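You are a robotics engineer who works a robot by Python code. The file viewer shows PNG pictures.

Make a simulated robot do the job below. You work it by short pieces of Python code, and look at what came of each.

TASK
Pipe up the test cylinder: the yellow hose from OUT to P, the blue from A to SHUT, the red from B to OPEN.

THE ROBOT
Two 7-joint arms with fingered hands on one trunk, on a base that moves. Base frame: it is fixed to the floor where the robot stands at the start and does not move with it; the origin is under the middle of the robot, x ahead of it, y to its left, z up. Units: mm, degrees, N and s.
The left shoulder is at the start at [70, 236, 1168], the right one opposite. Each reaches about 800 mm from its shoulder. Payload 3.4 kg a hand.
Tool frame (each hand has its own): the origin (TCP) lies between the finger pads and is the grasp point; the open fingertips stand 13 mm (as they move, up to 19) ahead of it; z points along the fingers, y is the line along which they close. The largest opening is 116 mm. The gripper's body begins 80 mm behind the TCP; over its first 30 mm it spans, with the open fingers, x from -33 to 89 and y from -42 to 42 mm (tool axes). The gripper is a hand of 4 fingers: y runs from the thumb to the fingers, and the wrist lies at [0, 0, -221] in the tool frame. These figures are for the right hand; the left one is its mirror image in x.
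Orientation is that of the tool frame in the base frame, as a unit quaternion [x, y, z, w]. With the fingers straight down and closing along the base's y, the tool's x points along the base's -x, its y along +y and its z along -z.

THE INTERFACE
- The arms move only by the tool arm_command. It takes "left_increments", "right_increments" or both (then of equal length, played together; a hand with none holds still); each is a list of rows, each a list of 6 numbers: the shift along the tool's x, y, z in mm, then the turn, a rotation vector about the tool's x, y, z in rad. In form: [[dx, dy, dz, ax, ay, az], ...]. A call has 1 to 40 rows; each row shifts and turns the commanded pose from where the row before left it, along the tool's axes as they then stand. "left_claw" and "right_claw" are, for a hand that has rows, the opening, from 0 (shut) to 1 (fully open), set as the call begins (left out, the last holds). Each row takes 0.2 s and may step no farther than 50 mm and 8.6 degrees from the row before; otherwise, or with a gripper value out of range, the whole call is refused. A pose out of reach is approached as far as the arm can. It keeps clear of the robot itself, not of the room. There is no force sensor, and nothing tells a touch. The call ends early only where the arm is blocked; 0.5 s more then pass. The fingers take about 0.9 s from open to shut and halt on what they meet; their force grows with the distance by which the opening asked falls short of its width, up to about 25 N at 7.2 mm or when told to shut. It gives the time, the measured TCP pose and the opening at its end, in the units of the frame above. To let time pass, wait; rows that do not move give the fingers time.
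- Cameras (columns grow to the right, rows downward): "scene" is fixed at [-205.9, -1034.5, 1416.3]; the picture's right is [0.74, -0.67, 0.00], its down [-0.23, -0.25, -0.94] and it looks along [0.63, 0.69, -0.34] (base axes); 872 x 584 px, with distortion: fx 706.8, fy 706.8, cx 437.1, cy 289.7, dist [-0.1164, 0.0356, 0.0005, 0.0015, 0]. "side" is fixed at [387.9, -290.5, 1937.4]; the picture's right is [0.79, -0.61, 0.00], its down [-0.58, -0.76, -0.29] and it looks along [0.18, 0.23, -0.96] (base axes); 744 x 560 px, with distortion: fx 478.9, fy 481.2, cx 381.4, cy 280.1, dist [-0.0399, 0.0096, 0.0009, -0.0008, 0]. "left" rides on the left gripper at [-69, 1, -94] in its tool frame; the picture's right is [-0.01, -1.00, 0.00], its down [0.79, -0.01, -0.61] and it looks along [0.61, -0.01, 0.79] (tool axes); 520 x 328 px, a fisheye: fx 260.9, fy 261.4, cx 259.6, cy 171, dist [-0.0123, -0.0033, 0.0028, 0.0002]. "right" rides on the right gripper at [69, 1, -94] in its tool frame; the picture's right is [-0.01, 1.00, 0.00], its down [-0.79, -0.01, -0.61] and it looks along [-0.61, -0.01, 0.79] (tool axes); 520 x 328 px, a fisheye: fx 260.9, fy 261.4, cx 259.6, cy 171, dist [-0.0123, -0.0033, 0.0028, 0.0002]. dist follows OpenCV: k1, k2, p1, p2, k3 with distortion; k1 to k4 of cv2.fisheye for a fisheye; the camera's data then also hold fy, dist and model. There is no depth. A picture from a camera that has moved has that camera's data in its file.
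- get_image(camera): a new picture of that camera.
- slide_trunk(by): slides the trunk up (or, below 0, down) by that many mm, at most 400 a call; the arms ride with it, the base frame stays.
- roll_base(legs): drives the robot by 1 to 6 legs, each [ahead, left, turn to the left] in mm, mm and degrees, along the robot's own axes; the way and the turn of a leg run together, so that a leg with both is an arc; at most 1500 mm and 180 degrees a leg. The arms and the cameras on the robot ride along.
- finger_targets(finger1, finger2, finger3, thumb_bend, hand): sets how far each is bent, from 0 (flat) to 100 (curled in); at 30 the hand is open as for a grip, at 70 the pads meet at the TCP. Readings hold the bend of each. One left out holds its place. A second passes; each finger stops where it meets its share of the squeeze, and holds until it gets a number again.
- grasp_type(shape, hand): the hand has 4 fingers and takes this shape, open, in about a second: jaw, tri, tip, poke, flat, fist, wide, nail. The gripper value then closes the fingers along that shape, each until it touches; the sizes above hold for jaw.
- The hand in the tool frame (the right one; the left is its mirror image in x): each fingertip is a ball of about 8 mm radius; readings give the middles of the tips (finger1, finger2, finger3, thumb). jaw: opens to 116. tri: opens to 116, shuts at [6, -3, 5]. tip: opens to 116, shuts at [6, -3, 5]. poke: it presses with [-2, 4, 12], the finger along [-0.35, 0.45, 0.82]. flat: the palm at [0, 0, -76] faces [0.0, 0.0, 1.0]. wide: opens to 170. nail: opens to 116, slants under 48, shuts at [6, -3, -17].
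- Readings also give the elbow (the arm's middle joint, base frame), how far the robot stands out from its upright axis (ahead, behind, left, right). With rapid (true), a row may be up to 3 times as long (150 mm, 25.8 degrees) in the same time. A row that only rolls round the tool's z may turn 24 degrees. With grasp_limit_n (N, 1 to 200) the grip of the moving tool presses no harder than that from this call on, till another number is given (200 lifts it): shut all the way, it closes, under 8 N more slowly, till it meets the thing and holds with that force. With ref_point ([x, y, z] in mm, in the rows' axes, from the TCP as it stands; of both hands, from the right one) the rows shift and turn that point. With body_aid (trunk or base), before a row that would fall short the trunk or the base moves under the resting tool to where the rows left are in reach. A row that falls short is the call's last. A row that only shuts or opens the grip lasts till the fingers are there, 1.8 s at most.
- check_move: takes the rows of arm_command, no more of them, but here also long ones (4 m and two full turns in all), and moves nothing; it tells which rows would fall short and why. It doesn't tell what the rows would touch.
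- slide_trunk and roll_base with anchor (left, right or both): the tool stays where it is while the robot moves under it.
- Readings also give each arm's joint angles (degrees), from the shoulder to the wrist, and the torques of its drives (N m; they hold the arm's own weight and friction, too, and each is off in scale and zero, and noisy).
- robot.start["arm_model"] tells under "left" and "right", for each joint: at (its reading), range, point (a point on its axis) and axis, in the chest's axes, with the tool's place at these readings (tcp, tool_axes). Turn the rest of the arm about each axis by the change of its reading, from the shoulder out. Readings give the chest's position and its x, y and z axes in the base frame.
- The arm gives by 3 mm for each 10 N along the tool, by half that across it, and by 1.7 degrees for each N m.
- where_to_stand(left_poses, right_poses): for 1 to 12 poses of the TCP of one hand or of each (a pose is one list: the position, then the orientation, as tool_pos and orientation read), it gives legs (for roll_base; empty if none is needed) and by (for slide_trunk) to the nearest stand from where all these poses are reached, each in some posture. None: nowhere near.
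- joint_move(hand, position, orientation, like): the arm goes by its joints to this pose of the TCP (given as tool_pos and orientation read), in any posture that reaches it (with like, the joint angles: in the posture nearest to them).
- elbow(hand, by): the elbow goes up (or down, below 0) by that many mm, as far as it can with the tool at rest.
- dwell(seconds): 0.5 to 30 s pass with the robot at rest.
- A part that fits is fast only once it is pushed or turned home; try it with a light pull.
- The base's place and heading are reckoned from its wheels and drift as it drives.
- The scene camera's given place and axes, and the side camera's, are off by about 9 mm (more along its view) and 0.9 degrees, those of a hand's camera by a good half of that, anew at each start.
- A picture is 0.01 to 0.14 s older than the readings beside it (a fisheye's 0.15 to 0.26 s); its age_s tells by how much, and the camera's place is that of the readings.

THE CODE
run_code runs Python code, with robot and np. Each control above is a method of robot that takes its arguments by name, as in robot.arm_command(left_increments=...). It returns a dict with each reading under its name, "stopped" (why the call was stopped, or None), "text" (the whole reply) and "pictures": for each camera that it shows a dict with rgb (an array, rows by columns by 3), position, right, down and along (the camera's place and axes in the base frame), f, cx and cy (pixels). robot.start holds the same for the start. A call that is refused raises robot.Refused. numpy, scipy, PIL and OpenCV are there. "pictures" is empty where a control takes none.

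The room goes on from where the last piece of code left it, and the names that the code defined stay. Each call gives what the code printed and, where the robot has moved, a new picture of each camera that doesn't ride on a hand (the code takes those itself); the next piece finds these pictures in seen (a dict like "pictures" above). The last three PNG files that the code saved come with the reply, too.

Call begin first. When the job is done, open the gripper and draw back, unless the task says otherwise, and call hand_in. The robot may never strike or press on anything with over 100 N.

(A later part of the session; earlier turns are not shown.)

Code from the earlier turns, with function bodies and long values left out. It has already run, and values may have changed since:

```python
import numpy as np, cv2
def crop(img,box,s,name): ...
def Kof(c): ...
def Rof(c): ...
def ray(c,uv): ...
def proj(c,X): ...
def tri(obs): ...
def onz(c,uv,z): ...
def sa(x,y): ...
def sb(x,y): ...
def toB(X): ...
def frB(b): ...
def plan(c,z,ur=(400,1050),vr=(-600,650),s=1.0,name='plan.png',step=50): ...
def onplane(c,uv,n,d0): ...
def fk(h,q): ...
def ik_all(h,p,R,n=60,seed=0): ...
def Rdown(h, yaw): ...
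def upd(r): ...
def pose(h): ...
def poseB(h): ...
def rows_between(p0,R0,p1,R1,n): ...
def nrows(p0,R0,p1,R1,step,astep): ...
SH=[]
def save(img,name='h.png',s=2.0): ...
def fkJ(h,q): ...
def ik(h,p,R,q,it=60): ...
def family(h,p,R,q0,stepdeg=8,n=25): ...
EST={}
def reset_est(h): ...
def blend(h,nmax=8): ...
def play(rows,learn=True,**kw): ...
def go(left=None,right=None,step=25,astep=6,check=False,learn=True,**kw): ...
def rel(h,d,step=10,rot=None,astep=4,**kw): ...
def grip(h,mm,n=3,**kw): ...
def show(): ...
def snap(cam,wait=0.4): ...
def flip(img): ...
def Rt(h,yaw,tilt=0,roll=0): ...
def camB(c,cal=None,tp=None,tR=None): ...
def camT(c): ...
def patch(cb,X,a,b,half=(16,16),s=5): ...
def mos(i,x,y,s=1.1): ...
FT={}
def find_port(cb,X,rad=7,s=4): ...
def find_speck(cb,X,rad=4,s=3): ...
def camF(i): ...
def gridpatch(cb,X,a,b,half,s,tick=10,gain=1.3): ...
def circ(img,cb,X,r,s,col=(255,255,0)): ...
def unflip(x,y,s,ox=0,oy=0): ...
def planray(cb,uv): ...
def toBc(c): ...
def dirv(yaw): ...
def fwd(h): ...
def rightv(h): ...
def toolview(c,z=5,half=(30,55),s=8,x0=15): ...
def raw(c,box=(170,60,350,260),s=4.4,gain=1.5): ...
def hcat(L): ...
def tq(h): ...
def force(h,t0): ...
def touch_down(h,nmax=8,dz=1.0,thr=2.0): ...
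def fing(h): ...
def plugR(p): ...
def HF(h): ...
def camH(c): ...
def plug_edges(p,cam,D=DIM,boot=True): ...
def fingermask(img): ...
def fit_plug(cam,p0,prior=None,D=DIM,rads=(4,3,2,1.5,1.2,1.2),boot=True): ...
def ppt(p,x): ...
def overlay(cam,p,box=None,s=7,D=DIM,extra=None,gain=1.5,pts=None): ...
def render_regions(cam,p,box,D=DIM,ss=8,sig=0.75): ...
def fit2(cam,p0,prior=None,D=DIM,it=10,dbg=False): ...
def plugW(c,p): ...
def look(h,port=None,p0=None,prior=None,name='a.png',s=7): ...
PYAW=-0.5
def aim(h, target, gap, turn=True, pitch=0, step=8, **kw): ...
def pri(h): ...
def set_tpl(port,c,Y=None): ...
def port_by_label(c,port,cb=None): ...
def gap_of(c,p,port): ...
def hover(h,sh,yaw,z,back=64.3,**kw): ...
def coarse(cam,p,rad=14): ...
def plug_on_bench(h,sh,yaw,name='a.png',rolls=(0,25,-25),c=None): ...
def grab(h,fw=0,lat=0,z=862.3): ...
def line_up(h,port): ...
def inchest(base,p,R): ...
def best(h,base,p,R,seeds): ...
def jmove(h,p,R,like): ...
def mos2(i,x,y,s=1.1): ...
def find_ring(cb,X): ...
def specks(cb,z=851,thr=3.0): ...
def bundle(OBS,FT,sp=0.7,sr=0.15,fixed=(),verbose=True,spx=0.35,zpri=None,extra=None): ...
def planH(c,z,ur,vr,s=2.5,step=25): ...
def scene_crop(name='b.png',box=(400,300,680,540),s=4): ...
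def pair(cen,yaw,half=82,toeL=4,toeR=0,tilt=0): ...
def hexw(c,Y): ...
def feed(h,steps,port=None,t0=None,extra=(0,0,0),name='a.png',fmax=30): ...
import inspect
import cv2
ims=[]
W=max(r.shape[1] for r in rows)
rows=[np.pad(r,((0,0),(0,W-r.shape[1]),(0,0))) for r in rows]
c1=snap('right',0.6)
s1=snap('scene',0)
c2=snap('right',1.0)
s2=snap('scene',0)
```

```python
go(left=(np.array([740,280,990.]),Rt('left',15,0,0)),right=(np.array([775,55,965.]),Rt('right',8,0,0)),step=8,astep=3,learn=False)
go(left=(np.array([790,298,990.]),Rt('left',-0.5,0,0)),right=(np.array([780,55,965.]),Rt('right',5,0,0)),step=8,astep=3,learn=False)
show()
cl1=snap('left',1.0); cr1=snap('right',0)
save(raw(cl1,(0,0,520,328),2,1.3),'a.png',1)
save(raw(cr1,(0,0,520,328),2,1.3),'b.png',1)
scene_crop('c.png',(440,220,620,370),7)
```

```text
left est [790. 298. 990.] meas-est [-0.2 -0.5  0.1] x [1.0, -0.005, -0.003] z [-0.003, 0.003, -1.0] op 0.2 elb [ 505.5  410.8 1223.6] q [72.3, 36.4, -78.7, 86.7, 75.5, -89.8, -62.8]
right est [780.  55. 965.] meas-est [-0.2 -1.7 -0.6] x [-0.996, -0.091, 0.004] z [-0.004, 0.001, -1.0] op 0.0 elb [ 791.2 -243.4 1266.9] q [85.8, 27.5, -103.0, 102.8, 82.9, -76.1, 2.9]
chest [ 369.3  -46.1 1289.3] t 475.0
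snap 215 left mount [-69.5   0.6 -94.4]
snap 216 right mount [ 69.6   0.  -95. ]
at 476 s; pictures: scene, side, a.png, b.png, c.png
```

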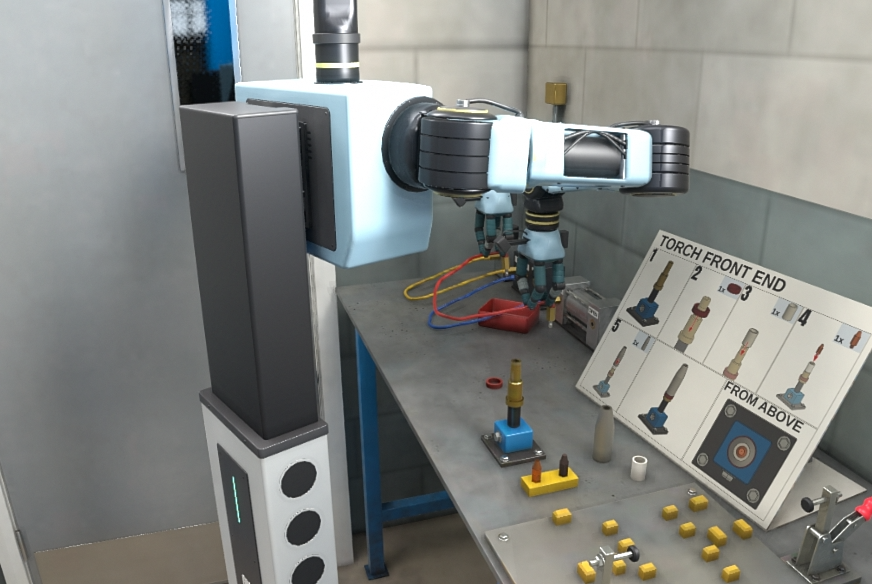

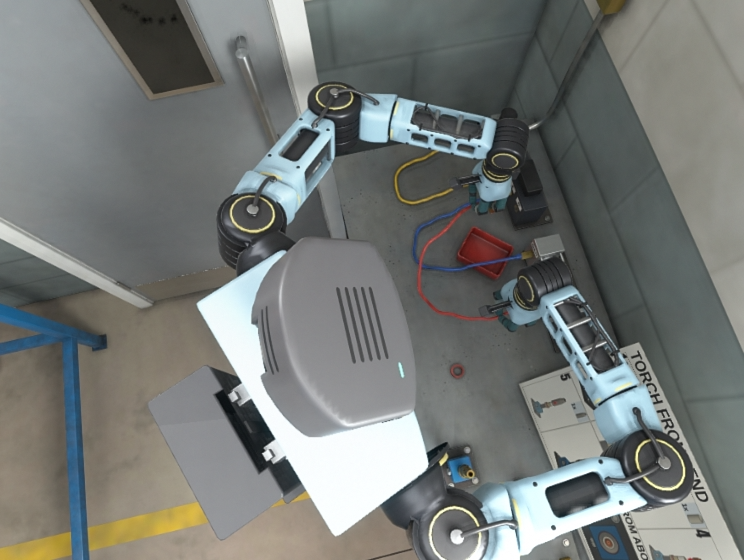

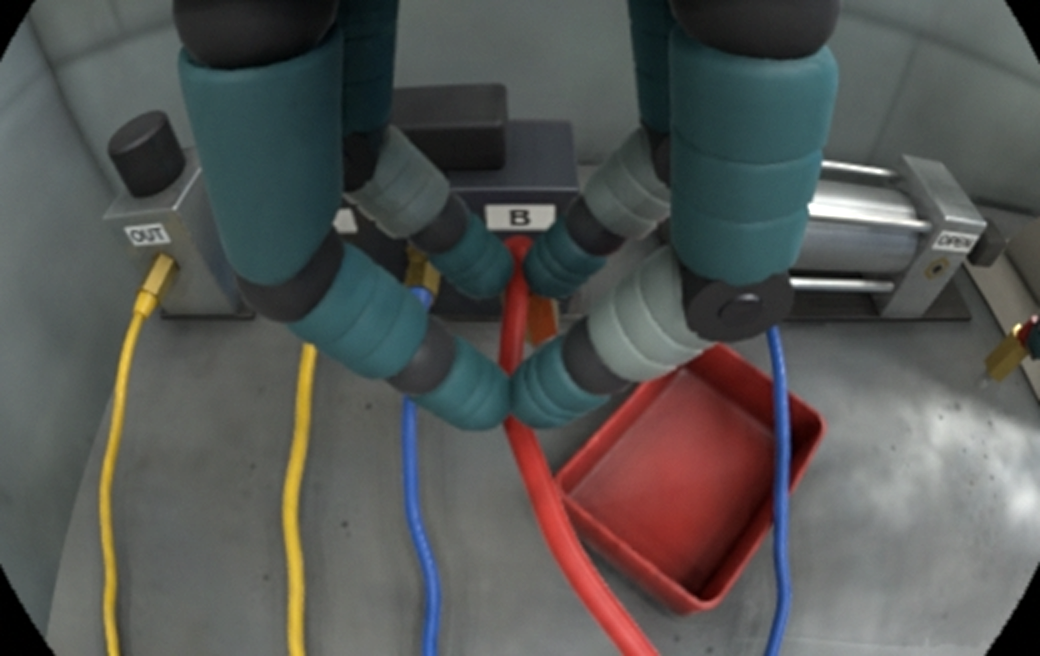

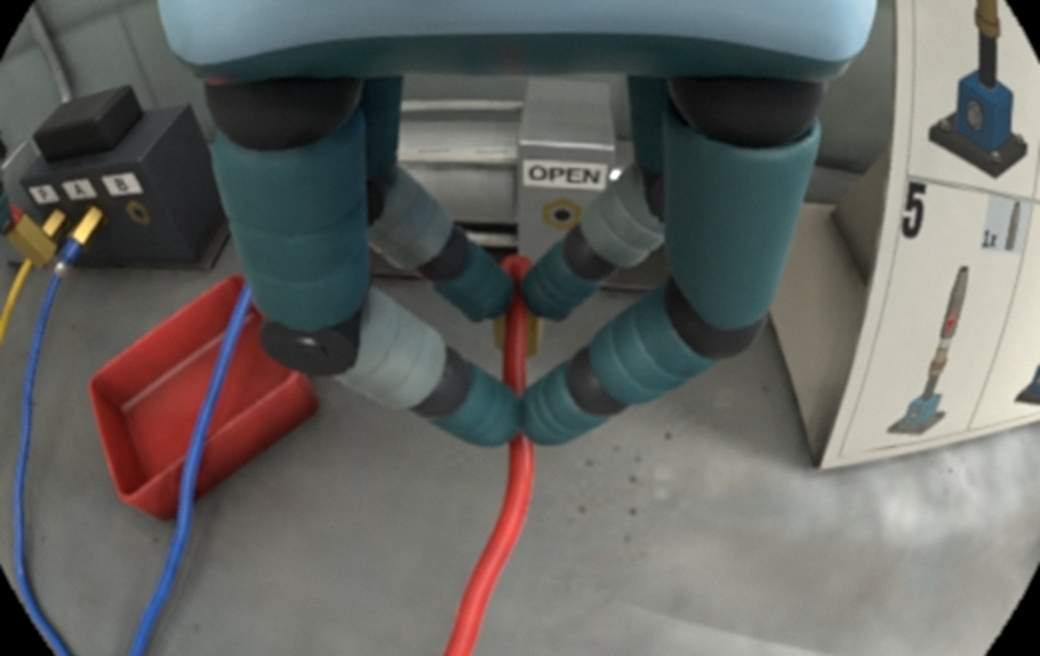

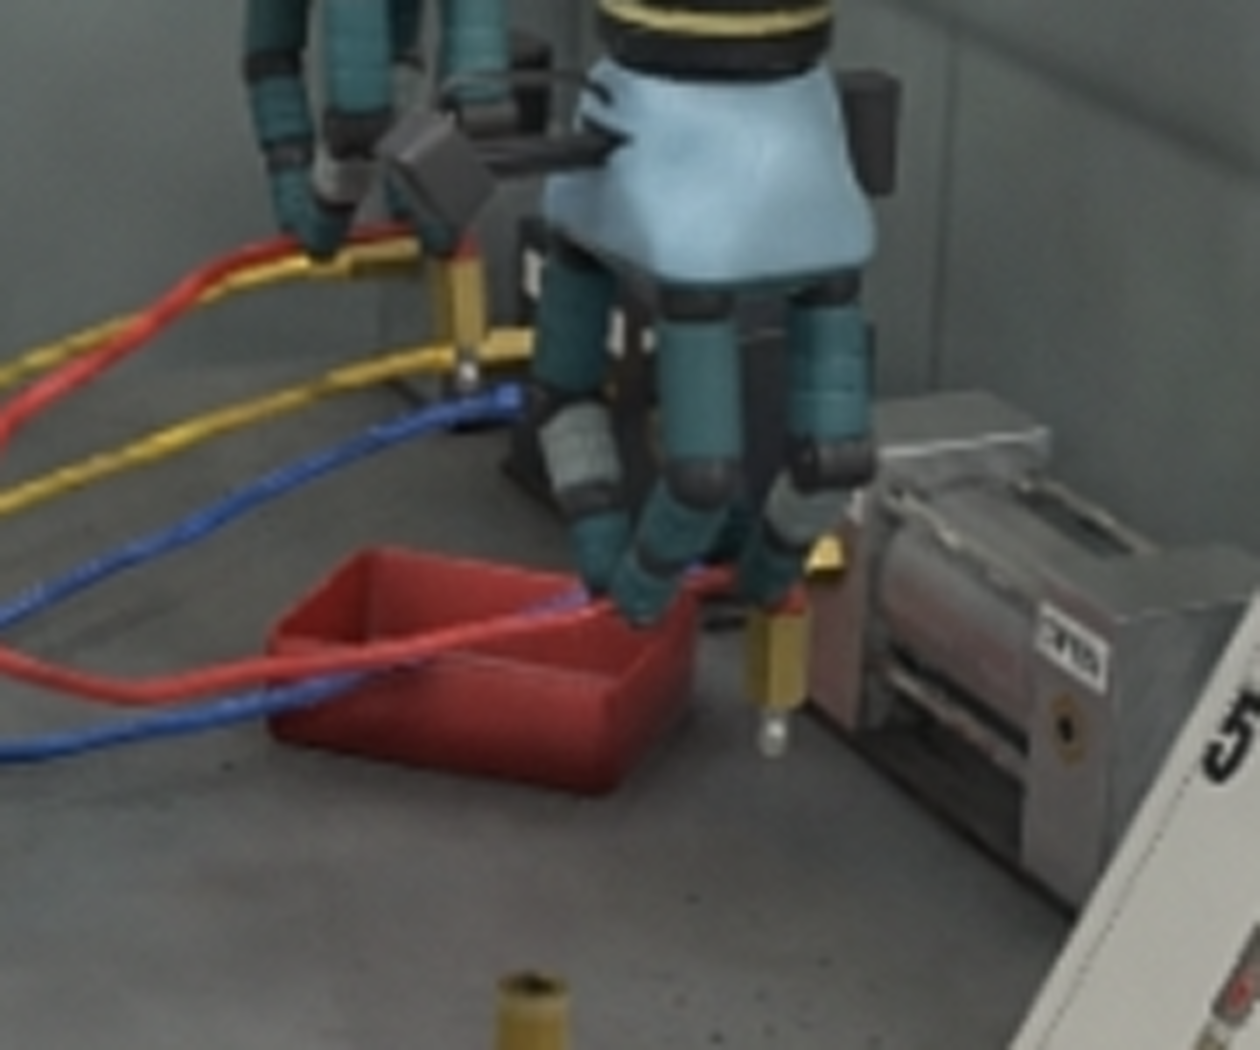

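```python
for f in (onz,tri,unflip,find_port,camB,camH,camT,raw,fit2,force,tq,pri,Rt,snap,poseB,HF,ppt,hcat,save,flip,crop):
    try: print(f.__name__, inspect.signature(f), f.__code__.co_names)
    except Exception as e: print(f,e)
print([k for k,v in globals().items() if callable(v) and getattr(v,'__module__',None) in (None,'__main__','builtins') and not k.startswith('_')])
print(FT)
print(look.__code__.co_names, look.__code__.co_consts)
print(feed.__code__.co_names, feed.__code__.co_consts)
```

```text
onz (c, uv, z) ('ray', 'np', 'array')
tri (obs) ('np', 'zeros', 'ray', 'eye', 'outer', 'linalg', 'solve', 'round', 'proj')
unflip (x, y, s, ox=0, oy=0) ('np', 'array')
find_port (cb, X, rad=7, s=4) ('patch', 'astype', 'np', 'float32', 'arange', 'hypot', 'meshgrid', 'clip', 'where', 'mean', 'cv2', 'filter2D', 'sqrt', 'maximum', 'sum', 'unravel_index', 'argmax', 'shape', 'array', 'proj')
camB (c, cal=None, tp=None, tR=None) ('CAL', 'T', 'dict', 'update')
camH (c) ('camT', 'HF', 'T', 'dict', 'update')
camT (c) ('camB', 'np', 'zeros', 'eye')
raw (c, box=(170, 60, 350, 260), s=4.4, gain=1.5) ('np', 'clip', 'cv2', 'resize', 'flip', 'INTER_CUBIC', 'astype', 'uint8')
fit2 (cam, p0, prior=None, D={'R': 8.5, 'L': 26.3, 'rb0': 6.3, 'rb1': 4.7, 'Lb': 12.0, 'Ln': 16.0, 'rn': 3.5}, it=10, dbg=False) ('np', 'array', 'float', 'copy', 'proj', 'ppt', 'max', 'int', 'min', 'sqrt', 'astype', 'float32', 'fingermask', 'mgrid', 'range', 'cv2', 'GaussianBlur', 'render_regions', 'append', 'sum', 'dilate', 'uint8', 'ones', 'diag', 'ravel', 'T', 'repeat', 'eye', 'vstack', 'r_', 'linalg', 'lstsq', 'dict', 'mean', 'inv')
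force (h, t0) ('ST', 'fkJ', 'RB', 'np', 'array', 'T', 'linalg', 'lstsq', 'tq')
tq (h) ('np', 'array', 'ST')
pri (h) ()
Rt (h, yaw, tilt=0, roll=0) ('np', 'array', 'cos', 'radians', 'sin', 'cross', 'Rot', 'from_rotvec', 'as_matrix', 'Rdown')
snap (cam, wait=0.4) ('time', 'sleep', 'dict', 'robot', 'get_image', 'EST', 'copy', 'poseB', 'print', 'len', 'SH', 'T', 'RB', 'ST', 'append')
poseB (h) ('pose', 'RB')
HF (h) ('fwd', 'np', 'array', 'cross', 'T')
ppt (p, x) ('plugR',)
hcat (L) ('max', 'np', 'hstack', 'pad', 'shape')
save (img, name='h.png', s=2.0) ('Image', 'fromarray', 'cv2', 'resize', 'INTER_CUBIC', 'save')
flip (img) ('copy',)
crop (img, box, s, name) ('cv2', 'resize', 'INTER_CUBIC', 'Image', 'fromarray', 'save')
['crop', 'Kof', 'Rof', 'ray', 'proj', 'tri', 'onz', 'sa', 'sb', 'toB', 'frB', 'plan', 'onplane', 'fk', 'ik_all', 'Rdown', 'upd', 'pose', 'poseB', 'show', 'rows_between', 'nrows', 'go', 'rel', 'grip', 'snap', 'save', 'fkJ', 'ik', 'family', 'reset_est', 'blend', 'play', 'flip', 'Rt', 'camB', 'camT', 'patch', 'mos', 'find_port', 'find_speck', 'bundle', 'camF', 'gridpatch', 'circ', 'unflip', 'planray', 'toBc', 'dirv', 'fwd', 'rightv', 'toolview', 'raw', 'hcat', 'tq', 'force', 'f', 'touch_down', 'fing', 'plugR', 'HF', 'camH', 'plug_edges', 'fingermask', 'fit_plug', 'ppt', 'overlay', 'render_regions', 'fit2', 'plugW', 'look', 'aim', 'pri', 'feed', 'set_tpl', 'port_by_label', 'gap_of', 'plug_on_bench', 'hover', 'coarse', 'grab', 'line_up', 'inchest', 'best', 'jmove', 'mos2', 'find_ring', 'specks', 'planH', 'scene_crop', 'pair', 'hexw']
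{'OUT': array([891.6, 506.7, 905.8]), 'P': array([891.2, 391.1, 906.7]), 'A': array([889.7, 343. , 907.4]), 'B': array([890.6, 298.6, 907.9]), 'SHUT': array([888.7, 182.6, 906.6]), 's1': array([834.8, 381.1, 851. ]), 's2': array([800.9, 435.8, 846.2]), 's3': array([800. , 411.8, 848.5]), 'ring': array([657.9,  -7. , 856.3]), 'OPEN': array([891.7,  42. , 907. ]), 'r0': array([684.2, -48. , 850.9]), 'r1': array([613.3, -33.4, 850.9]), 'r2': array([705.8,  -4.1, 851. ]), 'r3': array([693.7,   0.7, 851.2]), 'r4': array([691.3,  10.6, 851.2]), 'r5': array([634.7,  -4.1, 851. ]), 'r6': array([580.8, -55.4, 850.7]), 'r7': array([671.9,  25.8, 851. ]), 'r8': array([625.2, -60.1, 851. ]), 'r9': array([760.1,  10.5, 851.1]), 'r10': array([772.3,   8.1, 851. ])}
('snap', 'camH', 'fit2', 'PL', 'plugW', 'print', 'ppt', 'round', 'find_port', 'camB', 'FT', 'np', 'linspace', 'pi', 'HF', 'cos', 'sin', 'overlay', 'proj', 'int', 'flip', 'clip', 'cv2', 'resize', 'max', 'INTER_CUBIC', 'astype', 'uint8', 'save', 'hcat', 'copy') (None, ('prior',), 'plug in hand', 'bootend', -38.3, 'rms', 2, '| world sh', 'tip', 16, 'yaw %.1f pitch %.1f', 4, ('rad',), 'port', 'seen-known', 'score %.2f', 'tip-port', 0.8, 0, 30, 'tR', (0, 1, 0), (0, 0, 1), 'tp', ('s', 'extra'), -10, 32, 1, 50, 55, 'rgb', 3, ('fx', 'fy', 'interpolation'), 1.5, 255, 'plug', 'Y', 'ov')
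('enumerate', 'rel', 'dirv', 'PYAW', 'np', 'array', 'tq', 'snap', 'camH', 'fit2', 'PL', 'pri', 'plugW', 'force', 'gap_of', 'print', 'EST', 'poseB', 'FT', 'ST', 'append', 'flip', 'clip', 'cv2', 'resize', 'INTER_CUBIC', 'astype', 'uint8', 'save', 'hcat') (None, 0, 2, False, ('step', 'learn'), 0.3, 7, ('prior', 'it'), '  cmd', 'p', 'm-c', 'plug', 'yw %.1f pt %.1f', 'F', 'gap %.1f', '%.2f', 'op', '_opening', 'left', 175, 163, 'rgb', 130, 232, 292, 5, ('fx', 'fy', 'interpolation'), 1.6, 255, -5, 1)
at 476 s; pictures: none, as the robot has not moved
```

```python
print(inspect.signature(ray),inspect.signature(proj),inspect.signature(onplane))
def onu(c,uv,u):
    d=ray(c,uv); 
    if isinstance(d,tuple): d=d[-1]
    p=np.array(c['position'],float); return p+d*(u-p[0])/d[0]
L=camB(cl1); Rr=camB(cr1)
print('B top edge',onu(L,unflip(520,189,2),890.3), 'right corner',onu(L,unflip(578,189,2),890.3))
zt=onu(L,unflip(520,189,2),890.3)[2]
print('solenoid front-right foot',onz(L,unflip(503,168,2),zt),'back right corner of valve',onz(L,unflip(572,122,2),zt))
print('OPEN',find_port(Rr,FT['OPEN'],7))
print('OPEN top edge',onu(Rr,unflip(522,144,2),889.5),onu(Rr,unflip(614,149,2),889.5))
print('B from right',find_port(Rr,FT['B'],7))
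print('tray',[onz(L,unflip(x,y,2),885).round(0) for x,y in ((553,482),(695,612),(824,425),(722,345))])
print('tray',[onz(Rr,unflip(x,y,2),885).round(0) for x,y in ((91,382),(130,503),(238,277))])
print('joint L', proj(camH(cl1),np.array([26.,0,-5])), 'R',proj(camH(cr1),np.array([24.5,0,-5])))
```

```text
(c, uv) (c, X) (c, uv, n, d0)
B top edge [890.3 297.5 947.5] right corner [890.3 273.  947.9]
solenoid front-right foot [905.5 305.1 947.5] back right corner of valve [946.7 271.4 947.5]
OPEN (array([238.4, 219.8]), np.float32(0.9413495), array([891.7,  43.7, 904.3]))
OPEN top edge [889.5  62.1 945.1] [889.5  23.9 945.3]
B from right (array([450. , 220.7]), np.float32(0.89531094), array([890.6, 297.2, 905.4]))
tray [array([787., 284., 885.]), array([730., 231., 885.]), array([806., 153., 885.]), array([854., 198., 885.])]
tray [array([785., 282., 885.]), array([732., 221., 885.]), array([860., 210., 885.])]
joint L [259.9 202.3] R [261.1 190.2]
at 476 s; pictures: none, as the robot has not moved
```

```python
def onv(c,uv,v):
    d=ray(c,uv); p=np.array(c['position'],float); return p+d*(v-p[1])/d[1]
save(hcat([raw(cr1,(0,90,70,160),8,1.5),raw(cl1,(460,140,520,210),8,1.5),raw(cl1,(225,100,295,180),7,1.5),raw(cr1,(225,110,295,190),7,1.5)]),'a.png',1)
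print('left tip',onv(Rr,unflip(62,267,2),297.5), cl1['tp'])
print('right tip',onv(L,unflip(985,382,2),57), cr1['tp'])
for h,c,xy in (('left',cl1,(517,250)),('right',cr1,(517,268))):
    H=camH(c)
    print(h,[onz(H,unflip(*xy,2),z).round(1) for z in (-4,-6,-8)])
```

```text
left tip [825.4 297.5 930.2] [790. 298. 990.]
right tip [805.1  57.  915.4] [780.  55. 965.]
left [array([24.9,  0.4, -4. ]), array([26.9,  0.5, -6. ]), array([28.9,  0.5, -8. ])]
right [array([25.9, -0.2, -4. ]), array([27.7, -0.2, -6. ]), array([29.5, -0.2, -8. ])]
at 476 s; pictures: none, as the robot has not moved
```

```python
JH={'left':np.array([26.5,0.4,-5.7]),'right':np.array([26.0,-0.2,-4.5])}
def HFof(h,R):
    # hand frame (forward,left,up) from tool rotation
    fw=R[:,0]*(1 if h=='left' else -1); up=-R[:,2]; return np.array([fw,np.cross(up,fw),up]).T
def Jnow(h,meas=False):
    if meas: p,R=poseB(h)
    else: p,R=EST[h]['p'],EST[h]['R']
    return p+HFof(h,R)@JH[h]
def goJ(h,J,yaw=PYAW,tilt=0,step=3,astep=2,**kw):
    R=Rt(h,yaw,tilt,0); p=np.array(J,float)-HFof(h,R)@JH[h]
    kw.setdefault('learn',False)
    return go(**{h:(p,R)},step=step,astep=astep,**kw)
print(Jnow('left'),Jnow('left',True),Jnow('right'))
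goJ('left',(870,294,1015),step=8,learn=True)
goJ('left',(921,291,1012),step=6,learn=True)
goJ('left',(921,291,1005),step=3,learn=True)
show()
cl=snap('left',1.5); cr=snap('right',0)
save(hcat([raw(cl,(180,60,340,240),4,1.5),raw(cr,(0,0,120,140),5.14,1.8)]),'a.png',1)
```

```text
[816.5 298.2 984.3] [816.3 297.8 984.3] [805.9  57.1 960.5]
left est [ 894.7  290.8 1010.8] meas-est [ 1.6 -0.5  0.6] x [1.0, -0.007, -0.001] z [-0.001, 0.006, -1.0] op 0.2 elb [ 588.5  316.3 1243.7] q [79.3, 10.5, -77.4, 43.6, 74.7, -89.5, -79.7]
right est [779.9  54.4 964.8] meas-est [-0.1 -1.4 -0.3] x [-0.996, -0.091, 0.004] z [-0.004, 0.001, -1.0] op 0.0 elb [ 790.5 -244.6 1265.2] q [85.8, 27.5, -103.0, 102.9, 82.8, -76.1, 3.0]
chest [ 369.   -47.6 1289.2] t 482.3
snap 218 left mount [-70.7   0.7 -94.2]
snap 219 right mount [ 69.5  -0.  -94.9]
at 483 s; pictures: scene, side, a.png
```

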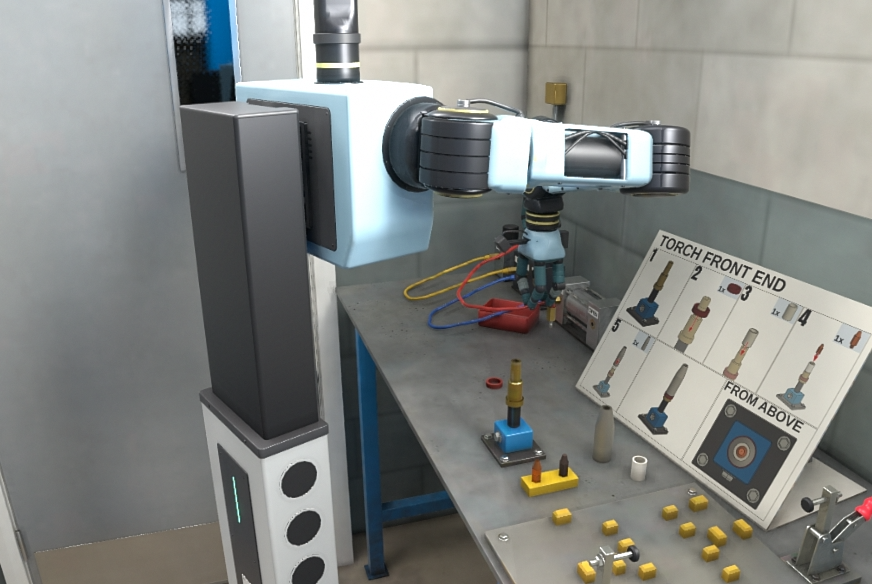

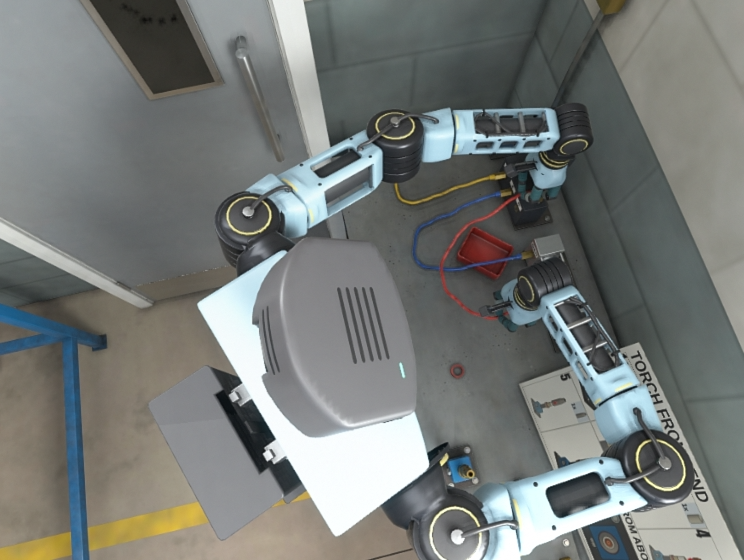

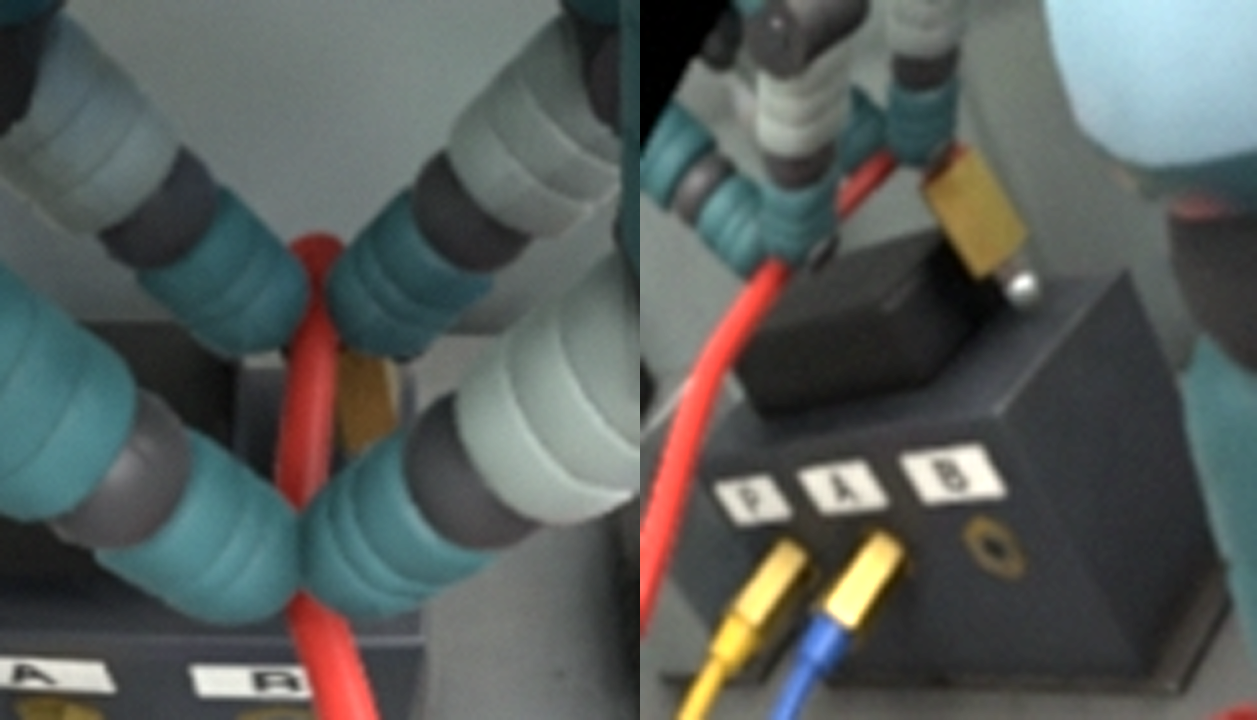

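```python
LB=50.8
def onsph(c,uv,C,r=LB):
    d=ray(c,uv); d=d/np.linalg.norm(d); p=np.array(c['position'],float)-C
    b=p@d; disc=b*b-(p@p-r*r)
    if disc<0: return [C+p-b*d,('miss',np.sqrt(p@p-b*b))]
    return [(C+p+(-b+s*np.sqrt(disc))*d).round(1) for s in (-1,1)]
J=Jnow('left',True); print(J)
Rr=camB(cr); L=camB(cl)
print(onsph(Rr,unflip(1022-640,287,5.14),J))
print('joint seen by right',onv(Rr,unflip(950-640,150,5.14),J[1]))
print('valve corner', onu(Rr,unflip(1000-640,413,5.14),890.3), 'B',onu(Rr,unflip(993-640,548,5.14),890.3))
print('tip at v=280',onv(Rr,unflip(1022-640,287,5.14),280))
print('corner from left',onu(L,unflip(420,640,4,180,60),890.3))
```

```text
[ 922.8  290.5 1005.7]
[array([907.4, 264.7, 964.7]), array([925.3, 284.3, 955.3])]
joint seen by right [926.9 290.5 993.8]
valve corner [890.3 270.1 944.2] B [890.3 298.  905.3]
tip at v=280 [921.3 280.  957.4]
corner from left [ 890.3  346.5 1001.3]
at 483 s; pictures: none, as the robot has not moved
```

```python
def two(name='a.png',wait=0.4,boxR=(0,0,120,140)):
    cl=snap('left',wait); cr=snap('right',0)
    save(hcat([raw(cl,(190,30,330,210),4,1.6),raw(cr,boxR,720/(boxR[3]-boxR[1]),1.8)]),name,1); return cl,cr
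TL=tq('left')
goJ('left',(921,294,1002.5),step=2)
goJ('left',(900,294,998.5),step=3)
print(force('left',TL))
cl,cr=two('a.png')
goJ('left',(886,294,990),step=3)
print(force('left',TL), Jnow('left',True))
cl,cr=two('b.png')
```

```text
[ 1.2 -0.2  0.6]
snap 220 left mount [-68.4   0.4 -94.8]
snap 221 right mount [ 70.4  -0.4 -93.2]
[ 1.5 -0.4  0.5] [885.9 294.6 989.7]
snap 222 left mount [-66.9   1.  -95.8]
snap 223 right mount [ 70.5  -0.2 -93.2]
at 488 s; pictures: scene, side, a.png, b.png
```

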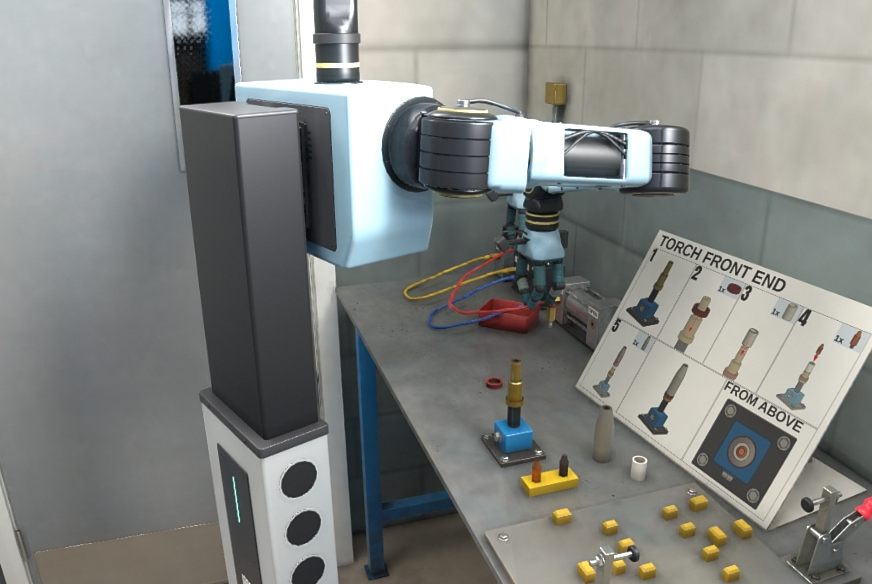

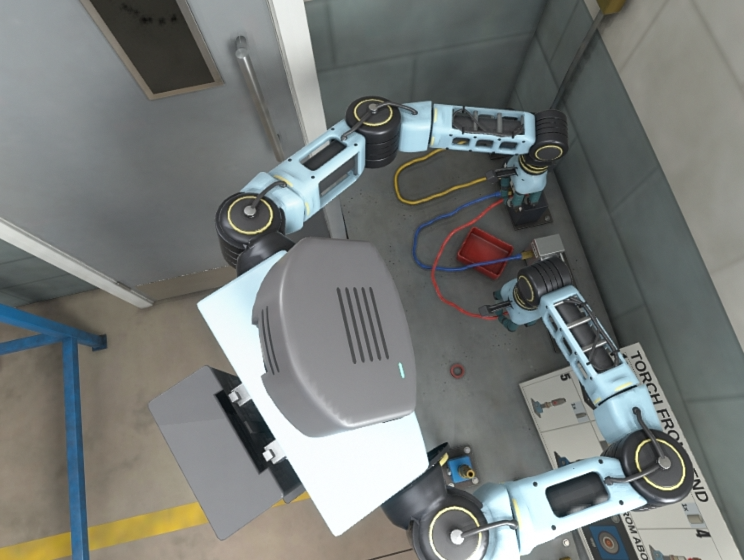

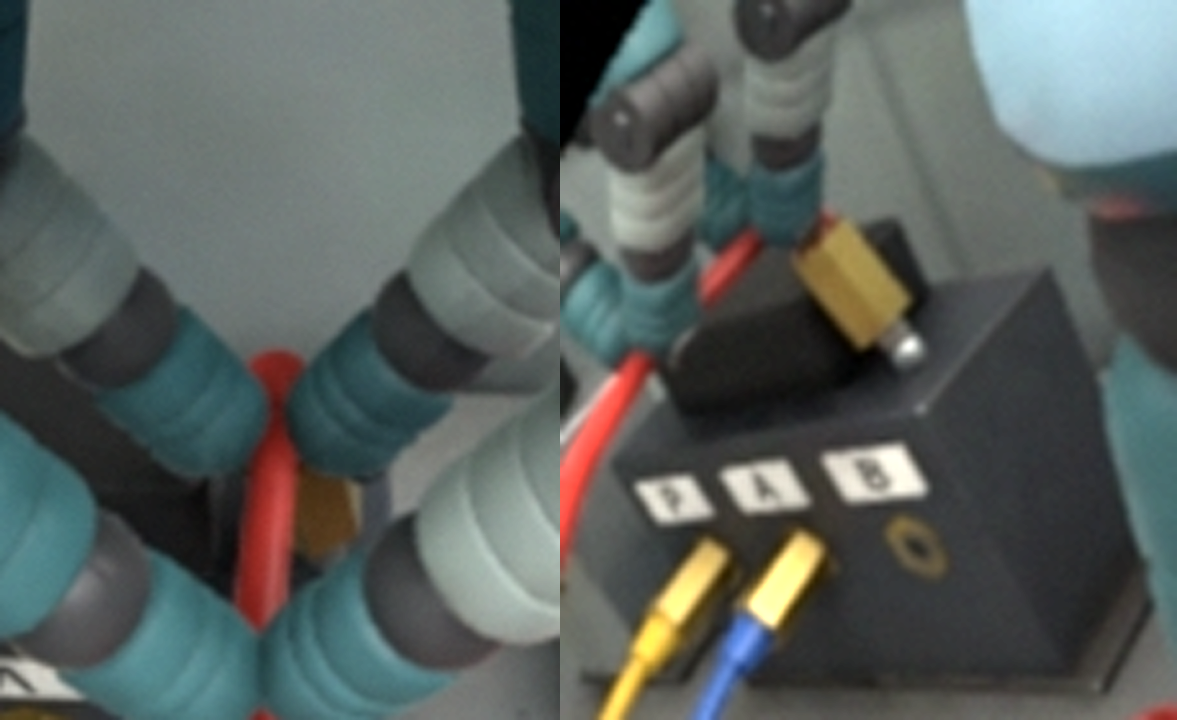

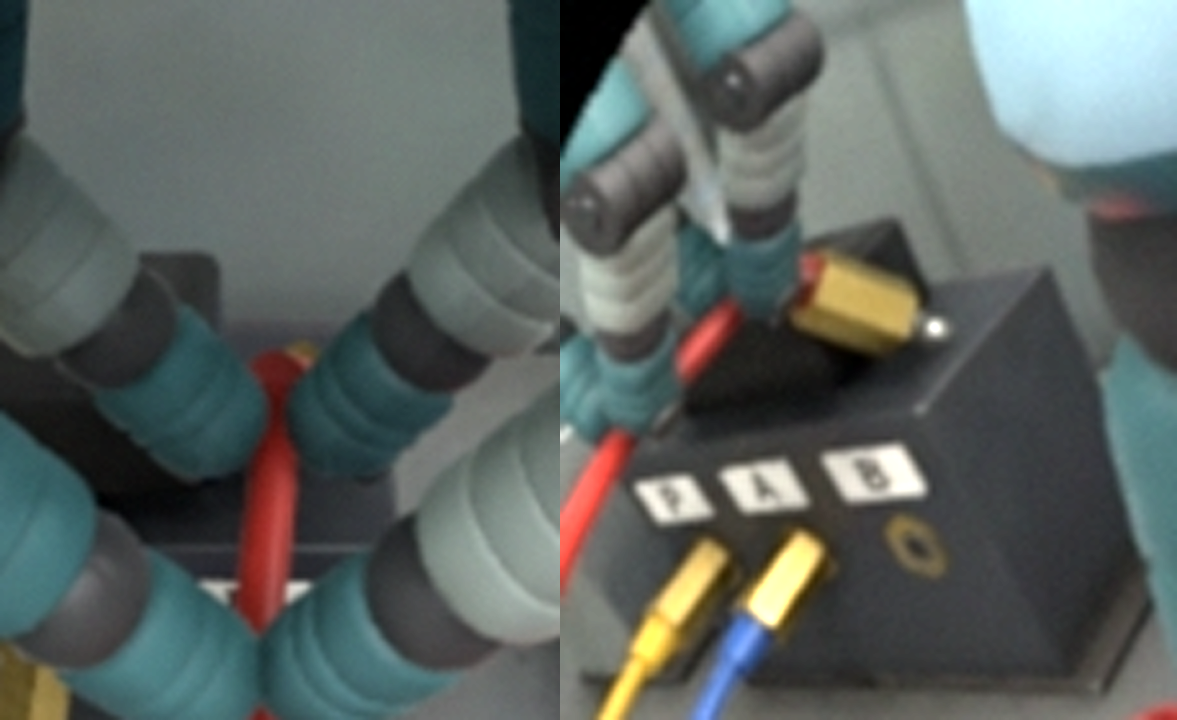

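```python
Rr=camB(cr); J=Jnow('left',True)
print(onsph(Rr,unflip(935-560,328,720/140),J), onz(Rr,unflip(935-560,328,720/140),947.8))
goJ('left',(876,299,977),step=3)
goJ('left',(870,304,962),step=3)
print(force('left',TL), Jnow('left',True))
cl,cr=two('a.png')
```

```text
[array([886.9, 249.4, 966.6]), array([915.2, 281.5, 950.3])] [919.6 286.5 947.8]
[-0.6  0.1  1.5] [870.5 303.4 962. ]
snap 224 left mount [-68.9   0.1 -94.1]
snap 225 right mount [ 70.4  -0.3 -93.3]
at 492 s; pictures: scene, side, a.png
```

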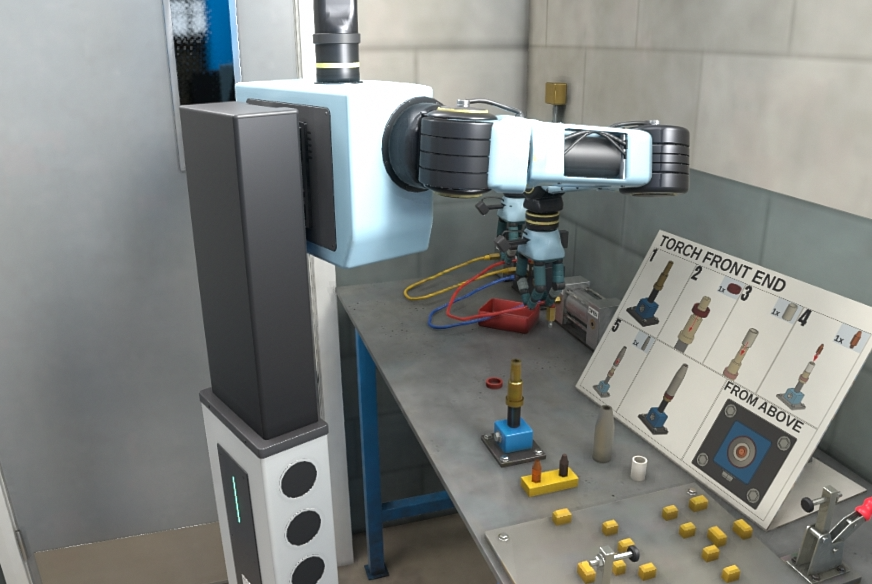

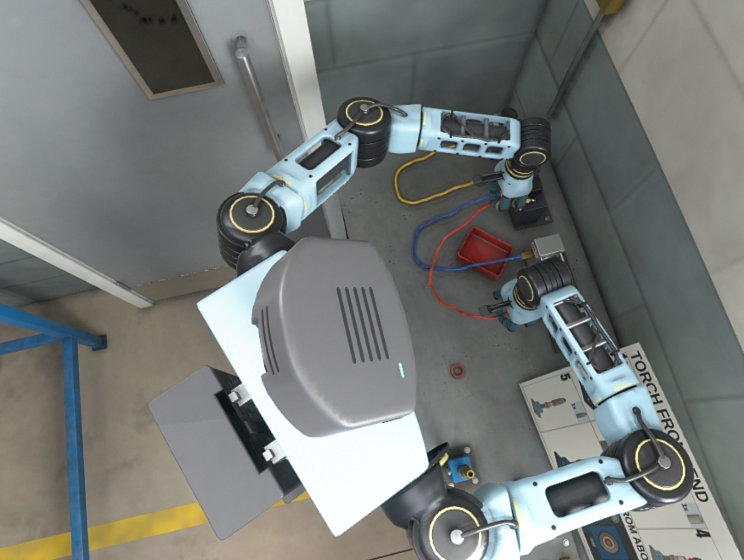

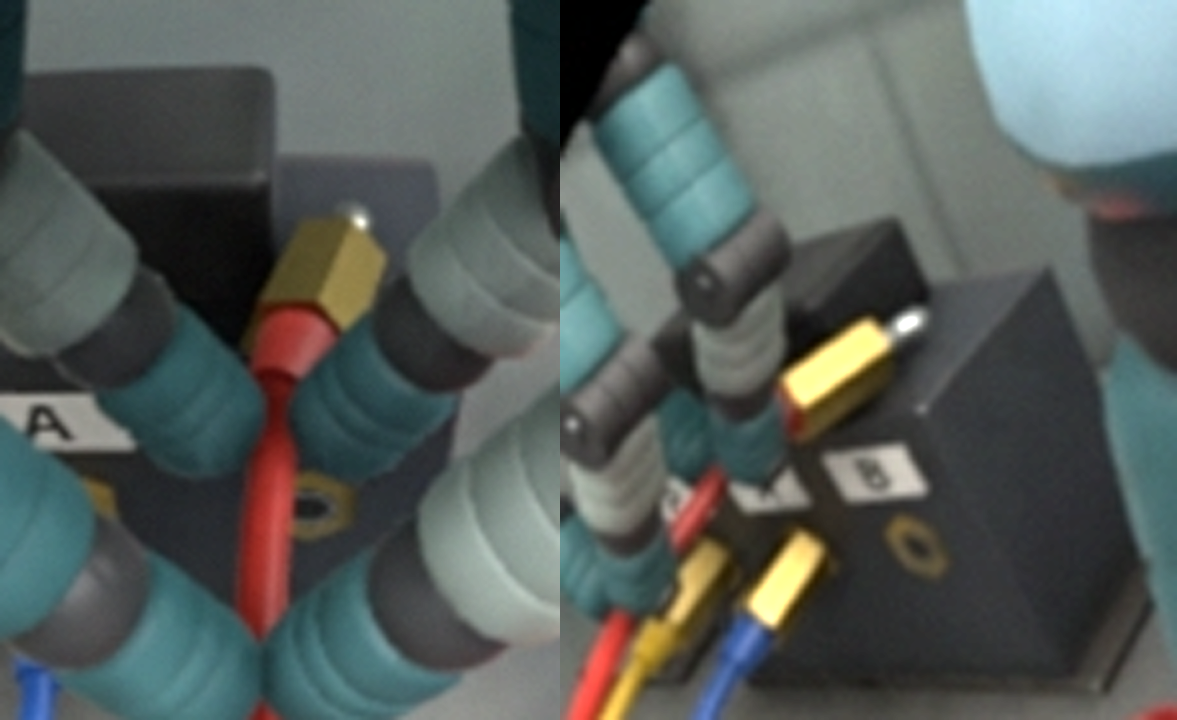

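```python
pp=pri('left'); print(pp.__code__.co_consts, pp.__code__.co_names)
p=np.array([64.,0,-12,0,-6,0]); print(pp(p), pp(p+[1,0,0,0,0,0]))
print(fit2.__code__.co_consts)
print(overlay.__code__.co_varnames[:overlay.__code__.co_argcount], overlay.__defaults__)
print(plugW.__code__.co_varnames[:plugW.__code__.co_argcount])
L=camB(cl)
print(find_port(L,FT['B'],6))
J=Jnow('left',True)
print('tip',onsph(L,unflip(352,216,4,190,30),J))
```

```text
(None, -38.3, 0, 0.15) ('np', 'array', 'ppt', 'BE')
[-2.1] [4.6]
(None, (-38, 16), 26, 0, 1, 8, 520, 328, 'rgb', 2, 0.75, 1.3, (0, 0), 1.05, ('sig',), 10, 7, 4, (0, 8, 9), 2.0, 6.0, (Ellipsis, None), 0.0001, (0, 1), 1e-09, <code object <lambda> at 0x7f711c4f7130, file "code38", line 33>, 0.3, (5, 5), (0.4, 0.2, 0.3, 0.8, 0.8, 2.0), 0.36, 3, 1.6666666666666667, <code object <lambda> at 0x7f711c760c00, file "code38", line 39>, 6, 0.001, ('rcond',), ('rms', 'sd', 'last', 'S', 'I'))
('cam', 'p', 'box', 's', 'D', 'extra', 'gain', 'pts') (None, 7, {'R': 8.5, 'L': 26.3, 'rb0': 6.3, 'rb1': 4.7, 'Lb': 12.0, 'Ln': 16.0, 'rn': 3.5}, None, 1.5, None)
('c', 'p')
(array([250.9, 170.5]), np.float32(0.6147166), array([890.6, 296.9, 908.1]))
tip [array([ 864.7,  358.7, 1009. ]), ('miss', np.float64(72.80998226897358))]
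at 492 s; pictures: none, as the robot has not moved
```

```python
def uf(x,y,s,bx=0,by=0): return np.array([519-(bx+(x+0.5)/s-0.5),327-(by+(y+0.5)/s-0.5)])
print(uf(100,100,2),unflip(100,100,2))
print('tip',onsph(L,uf(352,216,4,190,30),J))
def pfrom(h,yaw,pitch,roll):
    d=np.array([np.cos(np.radians(pitch))*np.cos(np.radians(yaw)),np.cos(np.radians(pitch))*np.sin(np.radians(yaw)),np.sin(np.radians(pitch))])
    return np.r_[JH[h]+38.3*d,yaw,pitch,roll]
def priJ(h): return lambda p:(ppt(p,-38.3)-JH[h])/np.array([0.15,0.5,0.5])
out=fit2(camH(cl),pfrom('left',-17,-10,15),prior=priJ('left'))
print(type(out),len(out)); print([type(o) for o in out])
p=out[0]; print(p,ppt(p,-38.3),out[1]['rms'])
print(plugW(cl,p))
ov=overlay(camH(cl),p); print(type(ov)); save(ov,'a.png',1)
```

```text
[469.2 277.2] [469.2 277.2]
tip [array([ 846.8,  296.8, 1006.5]), array([919.2, 290.8, 954.3])]
<class 'tuple'> 2
[<class 'numpy.ndarray'>, <class 'dict'>]
[ 62.8  -9.  -12.9 -14.6  -8.4  46.4] [26.1  0.5 -7.3] 0.34161821007728577
(array([906.2, 294.2, 954.8]), array([ 1. , -0.3, -0.1]), np.float64(-15.060619932601643), np.float64(-8.387368035237628))
<class 'numpy.ndarray'>
at 492 s; pictures: a.png
```

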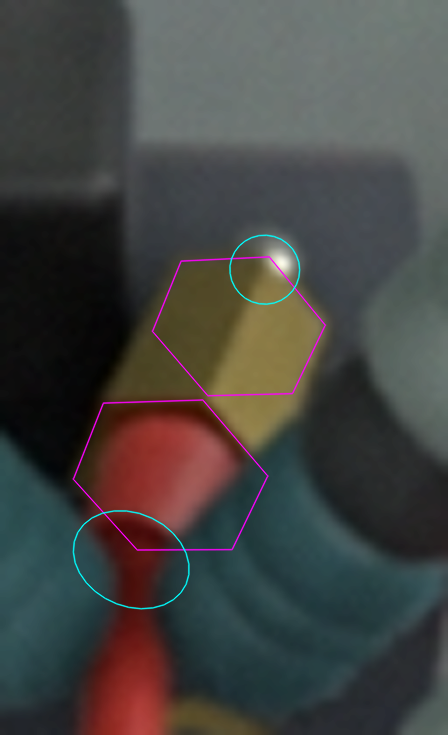

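```python
goJ('left',(870,302.3,953),tilt=-3,step=2)
goJ('left',(858,298.5,950),tilt=-6,step=2)
cl,cr=two('a.png')
goJ('left',(847,297,941),tilt=-9,step=2)
print(force('left',TL), Jnow('left',True))
cl,cr=two('b.png')
```

```text
snap 226 left mount [-67.4  -1.6 -94.6]
snap 227 right mount [ 70.5  -0.2 -93.3]
[ 2.6 -0.1  0.7] [847.6 296.5 942.4]
snap 228 left mount [-68.9   1.2 -94.6]
snap 229 right mount [ 70.7  -0.2 -93.3]
at 498 s; pictures: scene, side, a.png, b.png
```

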